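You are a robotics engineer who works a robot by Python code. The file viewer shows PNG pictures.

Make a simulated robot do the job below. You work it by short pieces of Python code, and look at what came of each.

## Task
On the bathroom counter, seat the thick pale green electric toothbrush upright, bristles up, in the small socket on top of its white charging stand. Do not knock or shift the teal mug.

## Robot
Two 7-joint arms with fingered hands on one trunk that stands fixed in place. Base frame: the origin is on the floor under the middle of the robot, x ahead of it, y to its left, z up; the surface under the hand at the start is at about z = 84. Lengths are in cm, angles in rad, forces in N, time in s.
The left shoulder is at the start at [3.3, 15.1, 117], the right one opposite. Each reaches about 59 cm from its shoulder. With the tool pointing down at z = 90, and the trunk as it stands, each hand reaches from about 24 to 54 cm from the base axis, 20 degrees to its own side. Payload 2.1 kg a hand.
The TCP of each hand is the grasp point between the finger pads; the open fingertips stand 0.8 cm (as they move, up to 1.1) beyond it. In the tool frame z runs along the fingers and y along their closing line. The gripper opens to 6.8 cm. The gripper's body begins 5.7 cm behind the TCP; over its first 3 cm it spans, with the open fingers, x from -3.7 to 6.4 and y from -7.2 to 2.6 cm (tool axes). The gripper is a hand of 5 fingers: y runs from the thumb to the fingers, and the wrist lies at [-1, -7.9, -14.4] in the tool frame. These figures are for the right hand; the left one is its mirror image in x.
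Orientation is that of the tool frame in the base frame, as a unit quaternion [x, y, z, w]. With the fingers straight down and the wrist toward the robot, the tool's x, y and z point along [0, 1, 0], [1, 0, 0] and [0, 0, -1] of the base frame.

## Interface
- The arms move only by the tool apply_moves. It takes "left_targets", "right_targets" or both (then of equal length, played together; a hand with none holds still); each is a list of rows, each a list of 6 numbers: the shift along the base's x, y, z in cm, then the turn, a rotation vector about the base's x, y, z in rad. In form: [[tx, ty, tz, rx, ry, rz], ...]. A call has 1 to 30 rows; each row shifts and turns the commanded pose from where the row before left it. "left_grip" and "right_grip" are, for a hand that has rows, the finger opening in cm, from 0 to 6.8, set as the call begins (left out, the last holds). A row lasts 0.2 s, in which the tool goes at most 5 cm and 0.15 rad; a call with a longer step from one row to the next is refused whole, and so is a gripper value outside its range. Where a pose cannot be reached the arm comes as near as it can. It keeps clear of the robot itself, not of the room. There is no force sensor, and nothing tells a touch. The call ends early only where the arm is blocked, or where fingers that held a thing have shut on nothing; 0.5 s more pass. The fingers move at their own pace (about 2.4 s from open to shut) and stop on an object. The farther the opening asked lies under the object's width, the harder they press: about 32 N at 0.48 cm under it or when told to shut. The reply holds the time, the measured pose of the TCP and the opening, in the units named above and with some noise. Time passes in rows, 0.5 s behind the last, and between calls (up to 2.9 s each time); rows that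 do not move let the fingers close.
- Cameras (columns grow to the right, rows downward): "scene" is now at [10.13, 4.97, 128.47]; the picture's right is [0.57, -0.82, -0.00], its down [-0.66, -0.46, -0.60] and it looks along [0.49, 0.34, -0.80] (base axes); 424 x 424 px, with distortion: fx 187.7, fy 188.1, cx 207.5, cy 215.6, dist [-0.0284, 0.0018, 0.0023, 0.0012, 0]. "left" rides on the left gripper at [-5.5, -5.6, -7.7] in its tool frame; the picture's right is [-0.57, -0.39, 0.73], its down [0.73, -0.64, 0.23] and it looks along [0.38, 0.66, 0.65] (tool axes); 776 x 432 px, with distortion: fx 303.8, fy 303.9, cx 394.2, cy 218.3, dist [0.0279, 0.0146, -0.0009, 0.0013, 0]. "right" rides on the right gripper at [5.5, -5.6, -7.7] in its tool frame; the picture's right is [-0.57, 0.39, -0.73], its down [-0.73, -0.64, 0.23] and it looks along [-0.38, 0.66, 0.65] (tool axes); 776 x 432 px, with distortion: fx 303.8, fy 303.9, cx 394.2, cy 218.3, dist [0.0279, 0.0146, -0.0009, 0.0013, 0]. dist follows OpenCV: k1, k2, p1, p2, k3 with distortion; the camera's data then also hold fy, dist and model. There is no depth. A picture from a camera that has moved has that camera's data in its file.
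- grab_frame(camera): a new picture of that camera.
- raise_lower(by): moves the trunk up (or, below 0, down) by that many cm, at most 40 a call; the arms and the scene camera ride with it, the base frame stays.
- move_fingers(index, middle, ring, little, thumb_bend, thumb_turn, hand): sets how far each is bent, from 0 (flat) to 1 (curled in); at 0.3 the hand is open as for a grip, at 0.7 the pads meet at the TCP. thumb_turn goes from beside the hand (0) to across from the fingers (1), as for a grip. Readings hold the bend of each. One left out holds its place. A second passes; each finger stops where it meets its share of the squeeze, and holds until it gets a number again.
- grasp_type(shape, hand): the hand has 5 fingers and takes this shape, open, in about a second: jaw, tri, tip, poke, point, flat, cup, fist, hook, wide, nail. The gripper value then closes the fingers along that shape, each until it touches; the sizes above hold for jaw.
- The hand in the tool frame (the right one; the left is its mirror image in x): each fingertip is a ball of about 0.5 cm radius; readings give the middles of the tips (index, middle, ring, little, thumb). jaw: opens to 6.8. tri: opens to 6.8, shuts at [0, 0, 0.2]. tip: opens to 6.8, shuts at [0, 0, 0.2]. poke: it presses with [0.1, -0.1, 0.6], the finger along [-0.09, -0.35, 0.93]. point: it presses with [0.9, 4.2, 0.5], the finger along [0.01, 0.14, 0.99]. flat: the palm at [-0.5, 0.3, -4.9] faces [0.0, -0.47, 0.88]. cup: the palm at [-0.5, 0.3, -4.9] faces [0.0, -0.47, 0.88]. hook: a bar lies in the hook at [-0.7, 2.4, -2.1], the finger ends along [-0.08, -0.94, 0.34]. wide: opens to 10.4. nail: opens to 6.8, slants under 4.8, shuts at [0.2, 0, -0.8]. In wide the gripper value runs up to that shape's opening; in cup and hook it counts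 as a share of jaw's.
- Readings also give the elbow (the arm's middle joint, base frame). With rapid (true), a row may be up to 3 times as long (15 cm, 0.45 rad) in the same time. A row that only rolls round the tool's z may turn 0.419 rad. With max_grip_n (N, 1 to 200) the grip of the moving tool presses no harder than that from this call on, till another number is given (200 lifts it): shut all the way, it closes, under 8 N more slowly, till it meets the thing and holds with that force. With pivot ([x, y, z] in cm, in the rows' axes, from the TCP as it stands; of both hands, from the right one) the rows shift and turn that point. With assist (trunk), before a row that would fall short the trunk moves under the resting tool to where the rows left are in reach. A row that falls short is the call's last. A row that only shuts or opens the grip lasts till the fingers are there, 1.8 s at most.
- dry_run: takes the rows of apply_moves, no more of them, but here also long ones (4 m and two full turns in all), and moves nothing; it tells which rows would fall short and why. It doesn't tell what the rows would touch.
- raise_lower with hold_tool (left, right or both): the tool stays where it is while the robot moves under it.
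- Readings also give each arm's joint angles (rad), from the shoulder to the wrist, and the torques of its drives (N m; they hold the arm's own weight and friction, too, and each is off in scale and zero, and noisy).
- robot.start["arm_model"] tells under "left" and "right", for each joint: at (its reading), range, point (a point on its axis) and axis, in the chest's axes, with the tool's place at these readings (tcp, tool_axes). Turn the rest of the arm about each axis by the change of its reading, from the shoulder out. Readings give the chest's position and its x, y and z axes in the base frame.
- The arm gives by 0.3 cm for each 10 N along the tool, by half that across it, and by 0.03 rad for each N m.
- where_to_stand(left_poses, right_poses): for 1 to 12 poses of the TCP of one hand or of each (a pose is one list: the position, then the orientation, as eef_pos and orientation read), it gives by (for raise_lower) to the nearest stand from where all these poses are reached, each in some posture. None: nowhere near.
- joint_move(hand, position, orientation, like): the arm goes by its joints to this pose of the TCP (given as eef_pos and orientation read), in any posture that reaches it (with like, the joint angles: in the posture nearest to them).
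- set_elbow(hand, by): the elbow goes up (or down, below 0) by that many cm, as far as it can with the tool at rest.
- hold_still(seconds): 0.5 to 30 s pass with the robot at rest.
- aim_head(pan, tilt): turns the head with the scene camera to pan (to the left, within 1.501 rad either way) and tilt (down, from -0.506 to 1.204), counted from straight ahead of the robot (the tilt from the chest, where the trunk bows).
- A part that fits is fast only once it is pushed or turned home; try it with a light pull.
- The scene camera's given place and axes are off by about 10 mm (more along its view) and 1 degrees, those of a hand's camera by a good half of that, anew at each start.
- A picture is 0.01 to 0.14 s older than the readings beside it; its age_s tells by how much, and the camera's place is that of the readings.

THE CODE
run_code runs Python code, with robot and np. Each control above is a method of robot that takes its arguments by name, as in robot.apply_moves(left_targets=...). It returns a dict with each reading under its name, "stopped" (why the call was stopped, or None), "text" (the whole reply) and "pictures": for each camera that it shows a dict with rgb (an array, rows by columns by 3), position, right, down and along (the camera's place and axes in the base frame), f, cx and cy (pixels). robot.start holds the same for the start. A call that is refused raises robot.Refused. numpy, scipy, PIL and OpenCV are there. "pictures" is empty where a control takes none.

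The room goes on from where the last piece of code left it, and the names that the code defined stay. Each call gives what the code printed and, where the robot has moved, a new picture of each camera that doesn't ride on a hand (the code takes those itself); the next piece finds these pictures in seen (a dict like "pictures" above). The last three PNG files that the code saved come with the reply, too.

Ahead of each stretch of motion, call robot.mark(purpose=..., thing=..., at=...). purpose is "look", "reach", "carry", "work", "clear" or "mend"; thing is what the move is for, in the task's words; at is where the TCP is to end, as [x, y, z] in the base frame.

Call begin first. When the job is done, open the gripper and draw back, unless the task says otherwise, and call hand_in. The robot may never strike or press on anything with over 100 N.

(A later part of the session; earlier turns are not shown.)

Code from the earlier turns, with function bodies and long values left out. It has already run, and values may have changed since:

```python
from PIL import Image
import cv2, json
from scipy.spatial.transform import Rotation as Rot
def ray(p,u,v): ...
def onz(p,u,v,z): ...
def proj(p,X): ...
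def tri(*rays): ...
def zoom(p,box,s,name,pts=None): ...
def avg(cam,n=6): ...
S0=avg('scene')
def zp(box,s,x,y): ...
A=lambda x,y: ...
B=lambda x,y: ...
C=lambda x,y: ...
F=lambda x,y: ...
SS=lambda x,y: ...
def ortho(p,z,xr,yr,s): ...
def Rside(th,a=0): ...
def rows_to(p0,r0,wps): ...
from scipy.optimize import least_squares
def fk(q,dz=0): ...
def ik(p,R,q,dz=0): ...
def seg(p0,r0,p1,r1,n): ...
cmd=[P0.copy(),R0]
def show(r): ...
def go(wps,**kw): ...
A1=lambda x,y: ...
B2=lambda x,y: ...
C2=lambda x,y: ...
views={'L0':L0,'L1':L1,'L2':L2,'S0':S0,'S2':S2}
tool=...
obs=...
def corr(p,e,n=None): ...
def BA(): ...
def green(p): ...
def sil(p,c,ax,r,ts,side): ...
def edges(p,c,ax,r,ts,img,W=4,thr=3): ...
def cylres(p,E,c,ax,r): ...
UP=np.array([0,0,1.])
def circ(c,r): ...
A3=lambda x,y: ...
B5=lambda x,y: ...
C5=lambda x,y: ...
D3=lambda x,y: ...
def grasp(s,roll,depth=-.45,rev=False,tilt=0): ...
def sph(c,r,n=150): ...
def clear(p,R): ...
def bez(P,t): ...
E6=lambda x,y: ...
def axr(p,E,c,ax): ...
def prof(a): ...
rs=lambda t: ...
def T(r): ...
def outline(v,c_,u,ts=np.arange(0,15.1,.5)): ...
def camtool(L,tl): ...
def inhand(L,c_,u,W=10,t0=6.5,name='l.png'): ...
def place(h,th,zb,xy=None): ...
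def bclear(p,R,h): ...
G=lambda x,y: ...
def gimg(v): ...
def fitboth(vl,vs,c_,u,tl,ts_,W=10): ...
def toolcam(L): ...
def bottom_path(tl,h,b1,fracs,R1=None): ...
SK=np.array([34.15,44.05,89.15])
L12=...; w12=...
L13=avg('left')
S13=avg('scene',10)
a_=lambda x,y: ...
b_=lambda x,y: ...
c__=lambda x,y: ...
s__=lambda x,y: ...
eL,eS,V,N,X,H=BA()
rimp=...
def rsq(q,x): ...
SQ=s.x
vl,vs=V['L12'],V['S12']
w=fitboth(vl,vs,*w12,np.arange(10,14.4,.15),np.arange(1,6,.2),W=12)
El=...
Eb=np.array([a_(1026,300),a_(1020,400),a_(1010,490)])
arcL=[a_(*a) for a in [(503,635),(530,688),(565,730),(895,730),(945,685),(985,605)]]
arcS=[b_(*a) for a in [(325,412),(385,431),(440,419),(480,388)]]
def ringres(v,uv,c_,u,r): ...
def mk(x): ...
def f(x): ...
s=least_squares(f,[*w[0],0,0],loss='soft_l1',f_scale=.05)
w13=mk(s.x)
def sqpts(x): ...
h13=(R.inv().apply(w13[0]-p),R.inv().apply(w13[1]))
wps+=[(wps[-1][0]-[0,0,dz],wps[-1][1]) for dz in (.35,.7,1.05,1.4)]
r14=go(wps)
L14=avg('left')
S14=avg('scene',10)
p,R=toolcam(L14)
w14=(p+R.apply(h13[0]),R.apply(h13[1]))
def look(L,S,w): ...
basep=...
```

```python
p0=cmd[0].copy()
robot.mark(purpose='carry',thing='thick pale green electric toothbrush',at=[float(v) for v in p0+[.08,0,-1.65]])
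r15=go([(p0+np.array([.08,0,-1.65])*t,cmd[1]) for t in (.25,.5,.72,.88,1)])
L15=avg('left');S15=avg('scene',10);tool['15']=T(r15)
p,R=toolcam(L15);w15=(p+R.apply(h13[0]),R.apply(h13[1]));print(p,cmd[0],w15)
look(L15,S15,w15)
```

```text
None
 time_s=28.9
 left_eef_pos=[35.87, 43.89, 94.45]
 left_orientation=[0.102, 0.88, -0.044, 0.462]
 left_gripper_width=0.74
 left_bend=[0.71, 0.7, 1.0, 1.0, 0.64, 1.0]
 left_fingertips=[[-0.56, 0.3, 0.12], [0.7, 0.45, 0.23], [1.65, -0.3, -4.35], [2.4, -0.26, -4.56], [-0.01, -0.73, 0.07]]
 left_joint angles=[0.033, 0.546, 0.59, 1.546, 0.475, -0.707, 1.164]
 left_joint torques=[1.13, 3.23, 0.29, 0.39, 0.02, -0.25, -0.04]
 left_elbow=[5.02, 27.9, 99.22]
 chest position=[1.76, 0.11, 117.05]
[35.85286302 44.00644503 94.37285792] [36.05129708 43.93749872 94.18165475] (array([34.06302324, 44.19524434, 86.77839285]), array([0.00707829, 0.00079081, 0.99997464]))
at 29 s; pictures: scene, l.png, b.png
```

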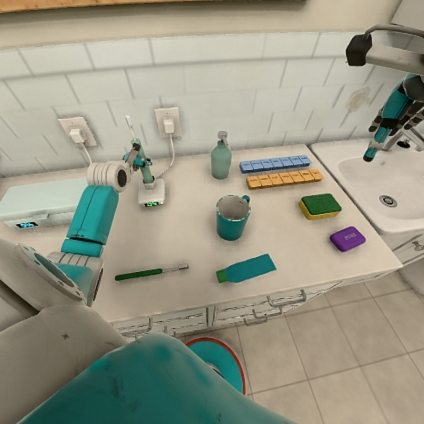

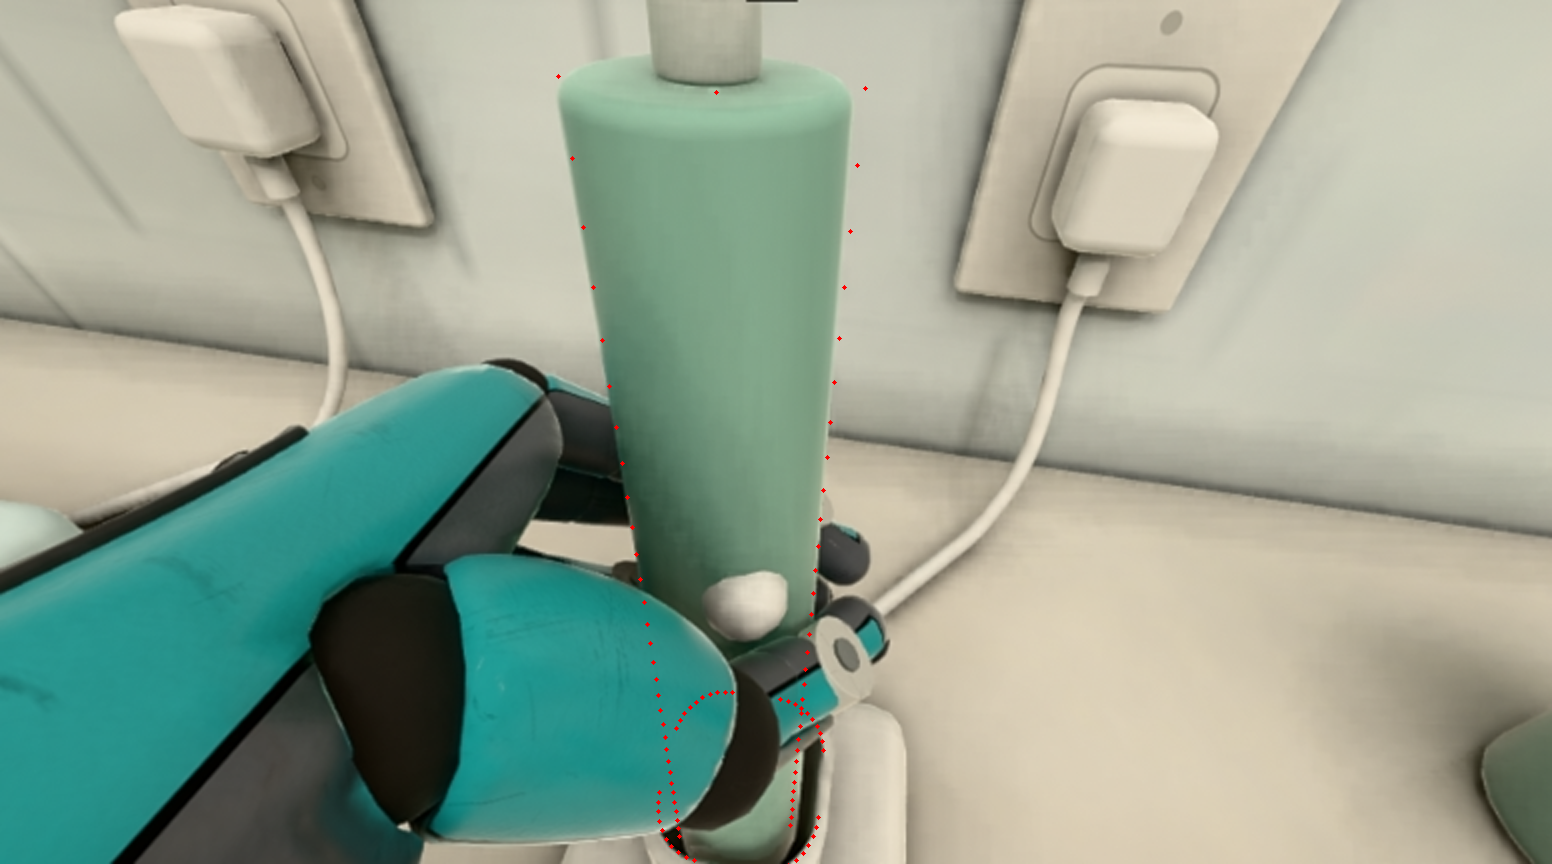

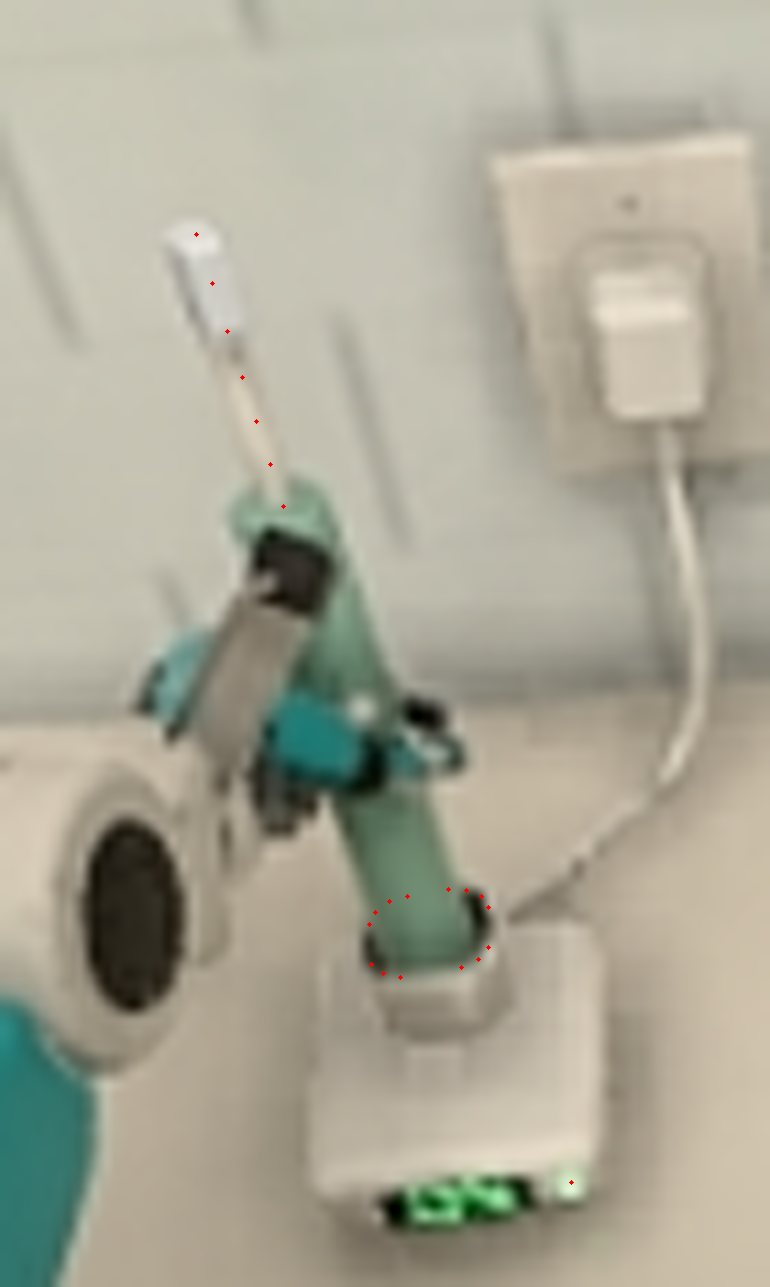

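```python
yv=R.apply([0,1,0]);back=-np.cross(yv,UP);back/=np.linalg.norm(back);print(back)
p0=cmd[0].copy();pend=p0+10*back+[0,0,4]
robot.mark(purpose='clear',thing='thick pale green electric toothbrush',at=[float(v) for v in pend])
r16=go([(p0+back*t+[0,0,.1],cmd[1]) for t in (0,0,0,.05,.15,.3,.45,.6)],left_grip=5.6)
L16=avg('left');S16=avg('scene',10)
look(L16,S16,(np.array([34.15,44.15,86.85]),UP))
```

```text
[-0.9761856   0.21693702 -0.        ]
None
 time_s=30.8
 left_eef_pos=[35.33, 44.18, 94.34]
 left_orientation=[0.101, 0.88, -0.044, 0.461]
 left_gripper_width=5.63
 left_bend=[0.37, 0.37, 0.95, 0.97, 0.37, 0.98]
 left_fingertips=[[-0.64, 3.17, 0.3], [0.6, 3.26, 0.2], [1.56, -0.43, -3.66], [2.41, -0.66, -4.12], [0.03, -3.31, 0.16]]
 left_joint angles=[0.003, 0.545, 0.606, 1.567, 0.49, -0.709, 1.161]
 left_joint torques=[1.77, 3.86, 1.39, 1.78, -0.01, 0.3, 0.02]
 left_elbow=[4.54, 27.76, 99.13]
 chest position=[1.78, 0.18, 117.1]
at 31 s; pictures: scene, l.png, b.png
```

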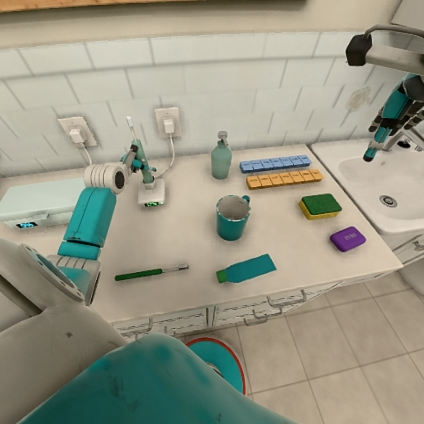

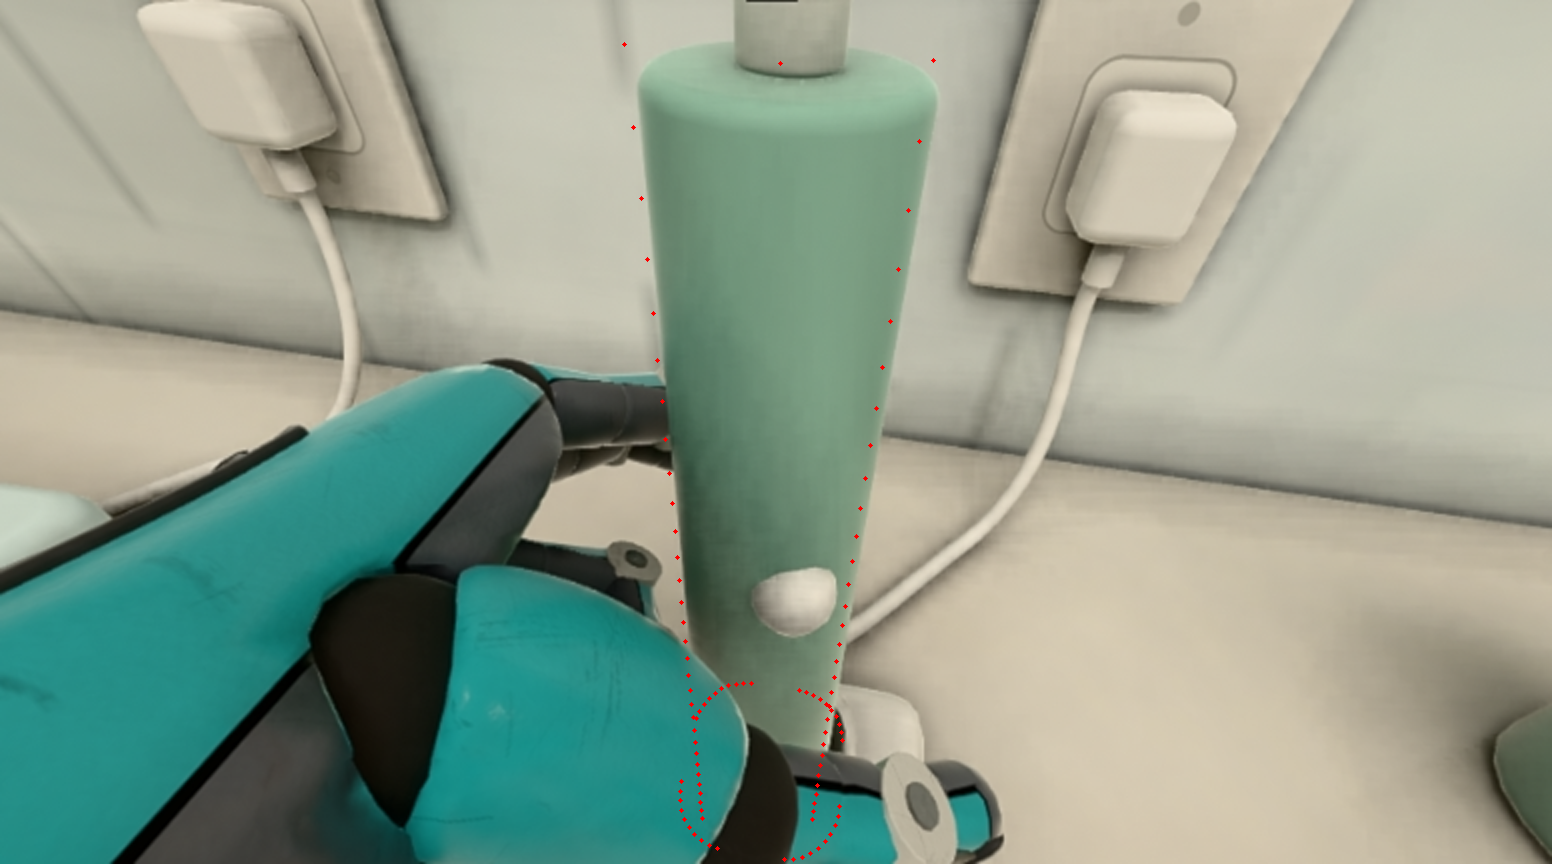

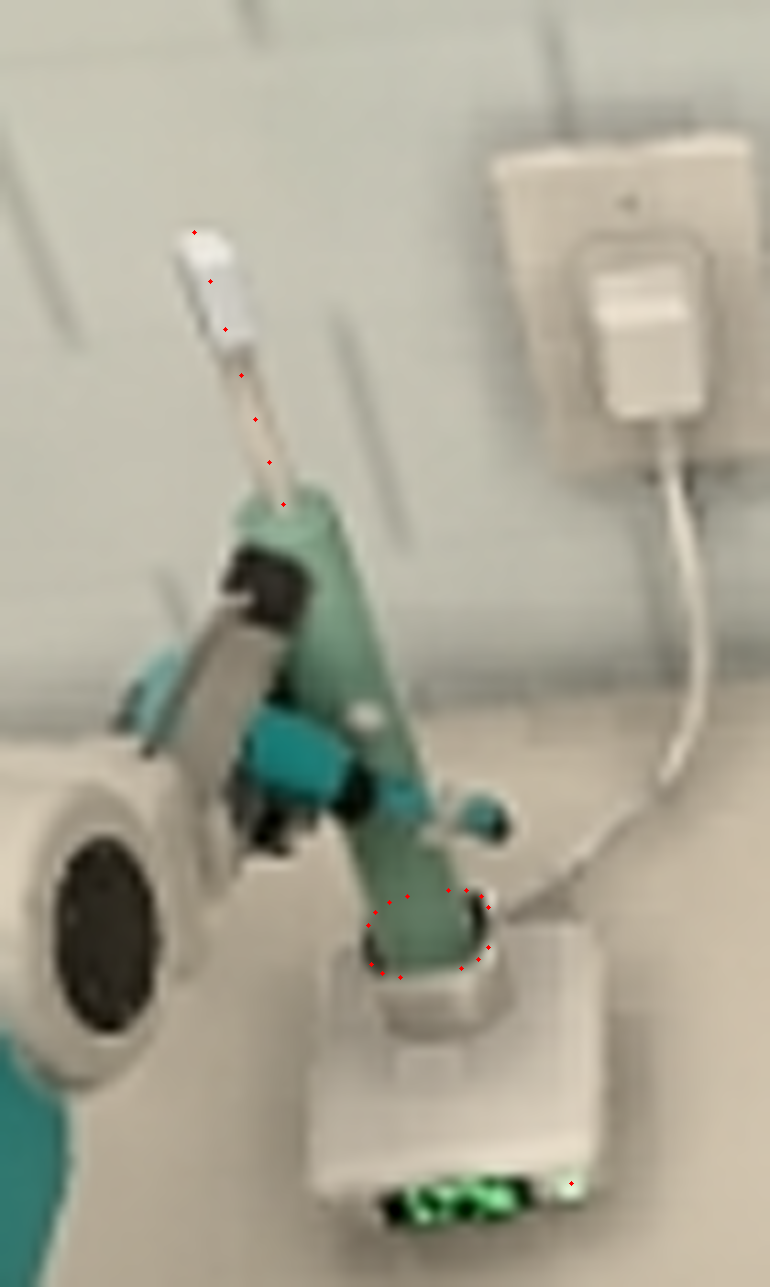

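```python
p0=cmd[0].copy();pend=p0+12*back+[0,0,3]
wps=[(p0+(pend-p0)*t,cmd[1]) for t in (.07,.2,.38,.58,.77,.92,1)]
d=robot.dry_run(left_targets=rows_to(cmd[0],cmd[1],wps))['text'];print(d)
if d.startswith('every'):
    robot.mark(purpose='clear',thing='thick pale green electric toothbrush',at=[float(v) for v in pend])
    r17=go(wps,left_grip=6.8)
    L17=avg('left');S17=avg('scene',10)
    look(L17,S17,(np.array([34.15,44.05,86.85]),UP))
    a=cv2.resize(S0['rgb'][105:295,50:380],None,fx=4,fy=4,interpolation=cv2.INTER_CUBIC);b=cv2.resize(S17['rgb'][105:295,50:380],None,fx=4,fy=4,interpolation=cv2.INTER_CUBIC)
    Image.fromarray(np.vstack([a,b])).save('s.png')
    for nm,(x0,y0,x1,y1) in {'mug':(208,188,258,246),'orange':(240,166,328,194),'soap':(205,126,238,184),'stand':(134,192,170,212),'sponge':(294,188,346,224)}.items():
        ga,gb=[cv2.cvtColor(S['rgb'],cv2.COLOR_RGB2GRAY)[y0:y1,x0:x1].astype(np.float32) for S in (S0,S17)]
        print(nm,cv2.findTransformECC(ga,gb,np.eye(2,3,dtype=np.float32),cv2.MOTION_TRANSLATION)[1][:,2].round(2))
```

```text
every row is in reach
left fingertips at the last pose, as now bent (base frame): [[25.0, 49.8, 97.7], [24.2, 50.0, 96.8], [19.7, 47.2, 98.1], [18.9, 47.2, 97.7], [23.1, 43.5, 97.2]]
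None
 time_s=32.6
 left_eef_pos=[23.6, 46.74, 97.34]
 left_orientation=[0.101, 0.88, -0.044, 0.461]
 left_gripper_width=6.32
 left_bend=[0.31, 0.3, 0.95, 0.97, 0.34, 0.98]
 left_fingertips=[[-0.62, 3.79, 0.17], [0.59, 3.83, 0.19], [1.56, -0.43, -3.66], [2.41, -0.66, -4.12], [-0.03, -3.88, 0.06]]
 left_joint angles=[-0.545, 0.534, 1.011, 1.831, 0.949, -0.703, 1.007]
 left_joint torques=[-0.81, 3.62, 2.03, 1.08, 0.08, 0.39, -0.02]
 left_elbow=[-5.58, 27.85, 101.79]
 chest position=[1.65, 0.23, 117.17]
mug [0.13 0.07]
orange [0.   0.17]
soap [0.1  0.24]
stand [0.31 0.28]
sponge [-0.26  0.13]
at 33 s; pictures: scene, l.png, b.png, s.png
```

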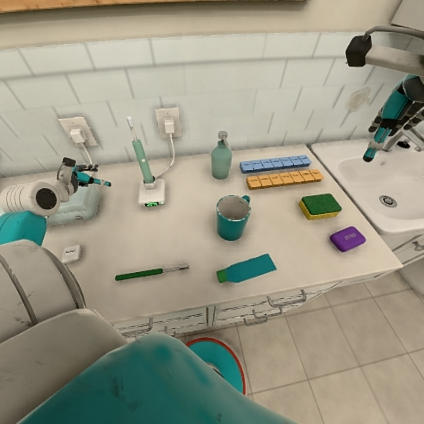

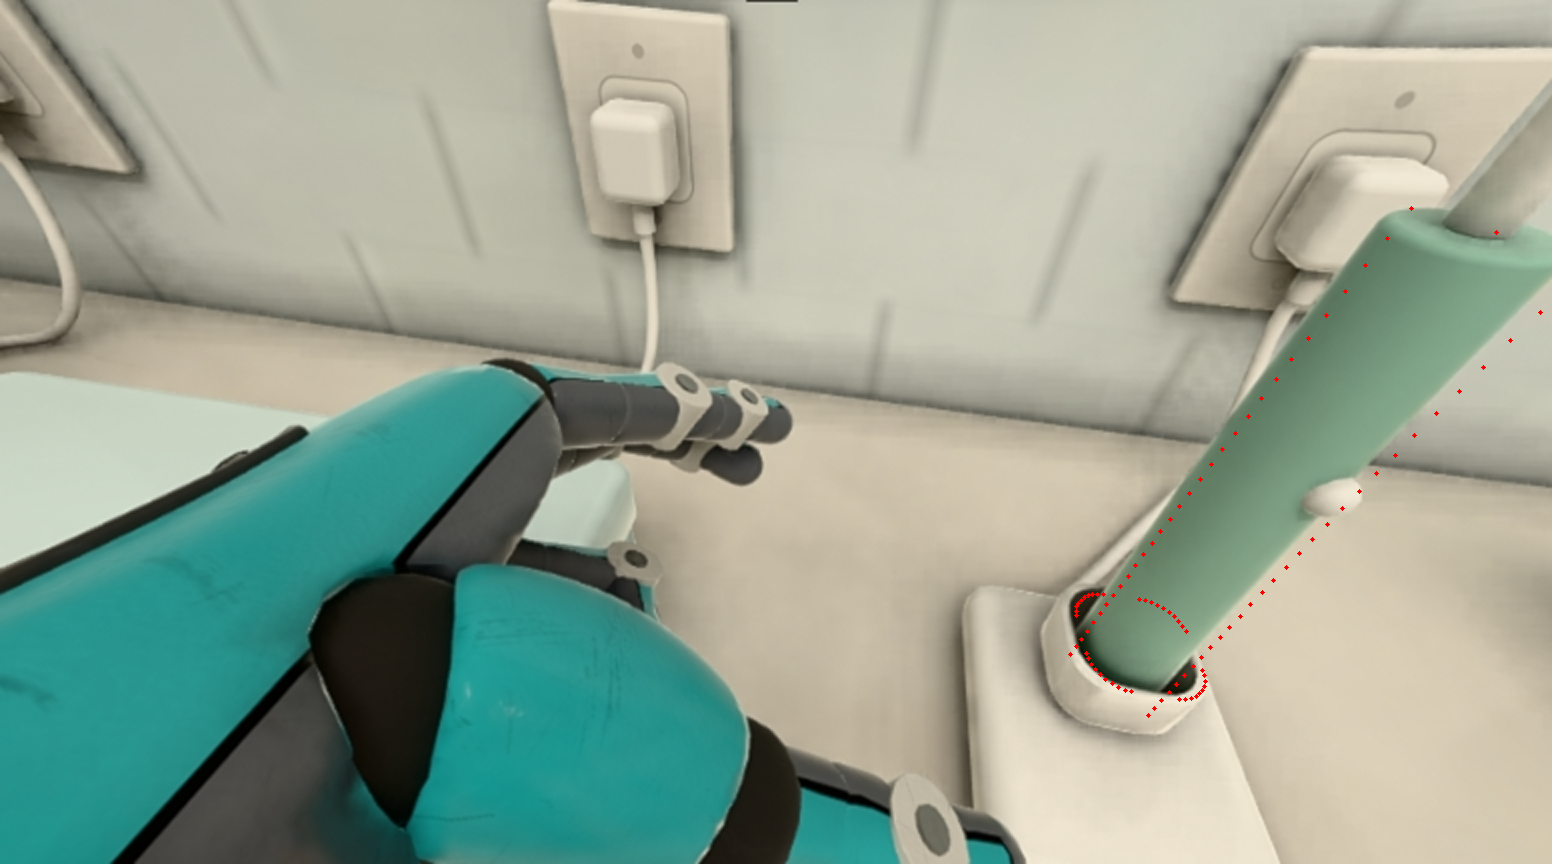

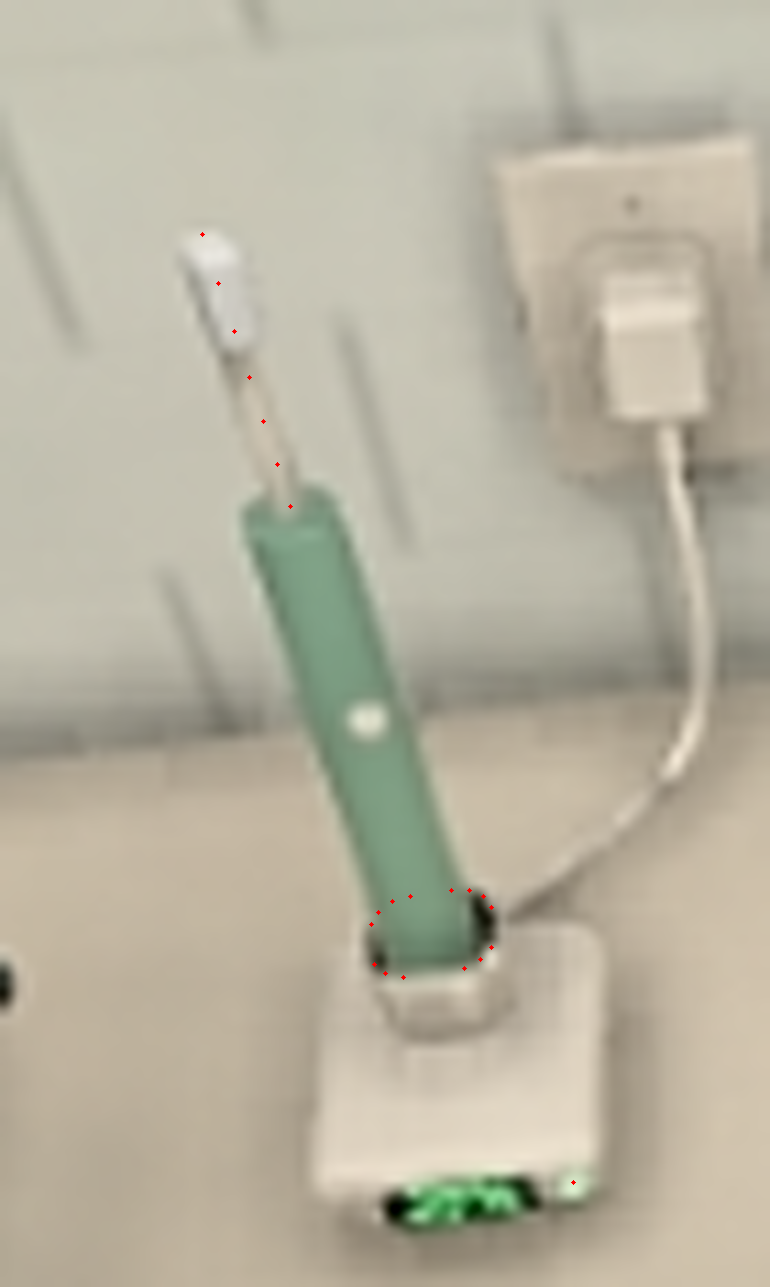

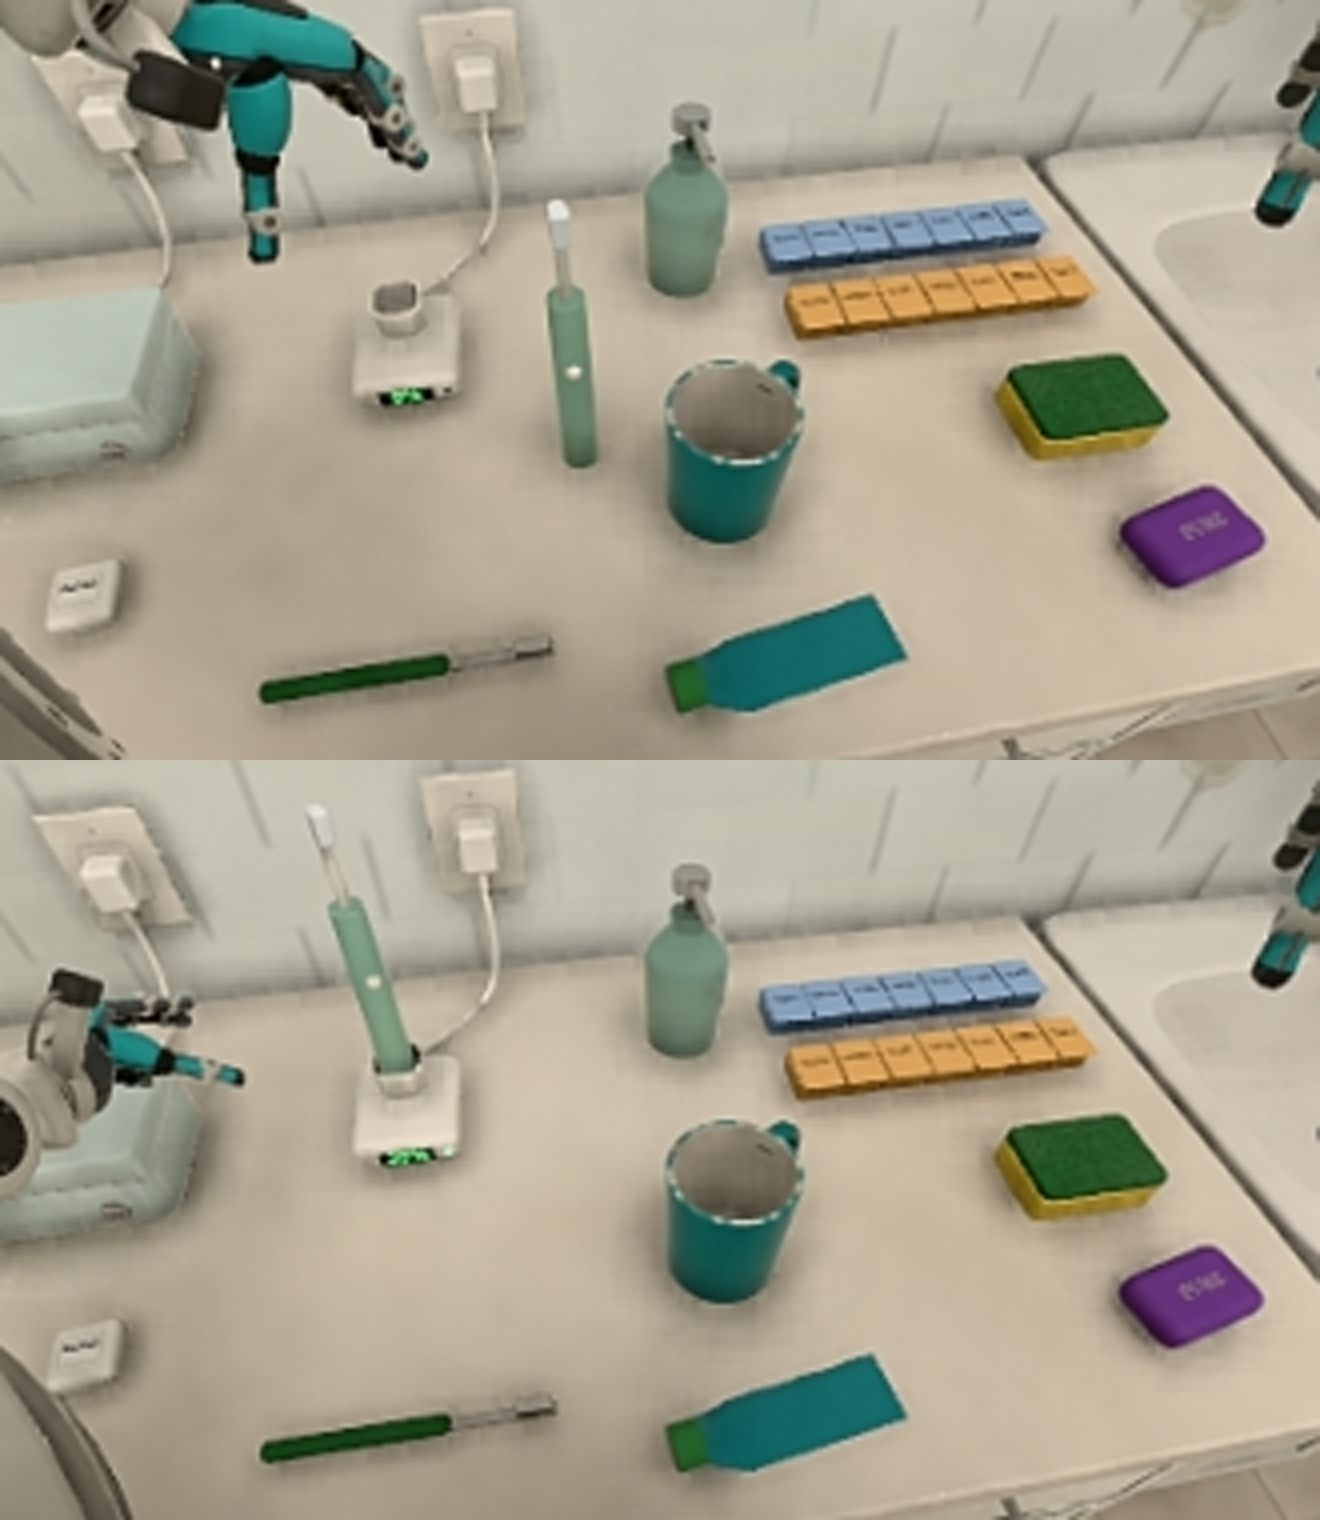

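Request:
hand_in()

```text
Handed in.
```

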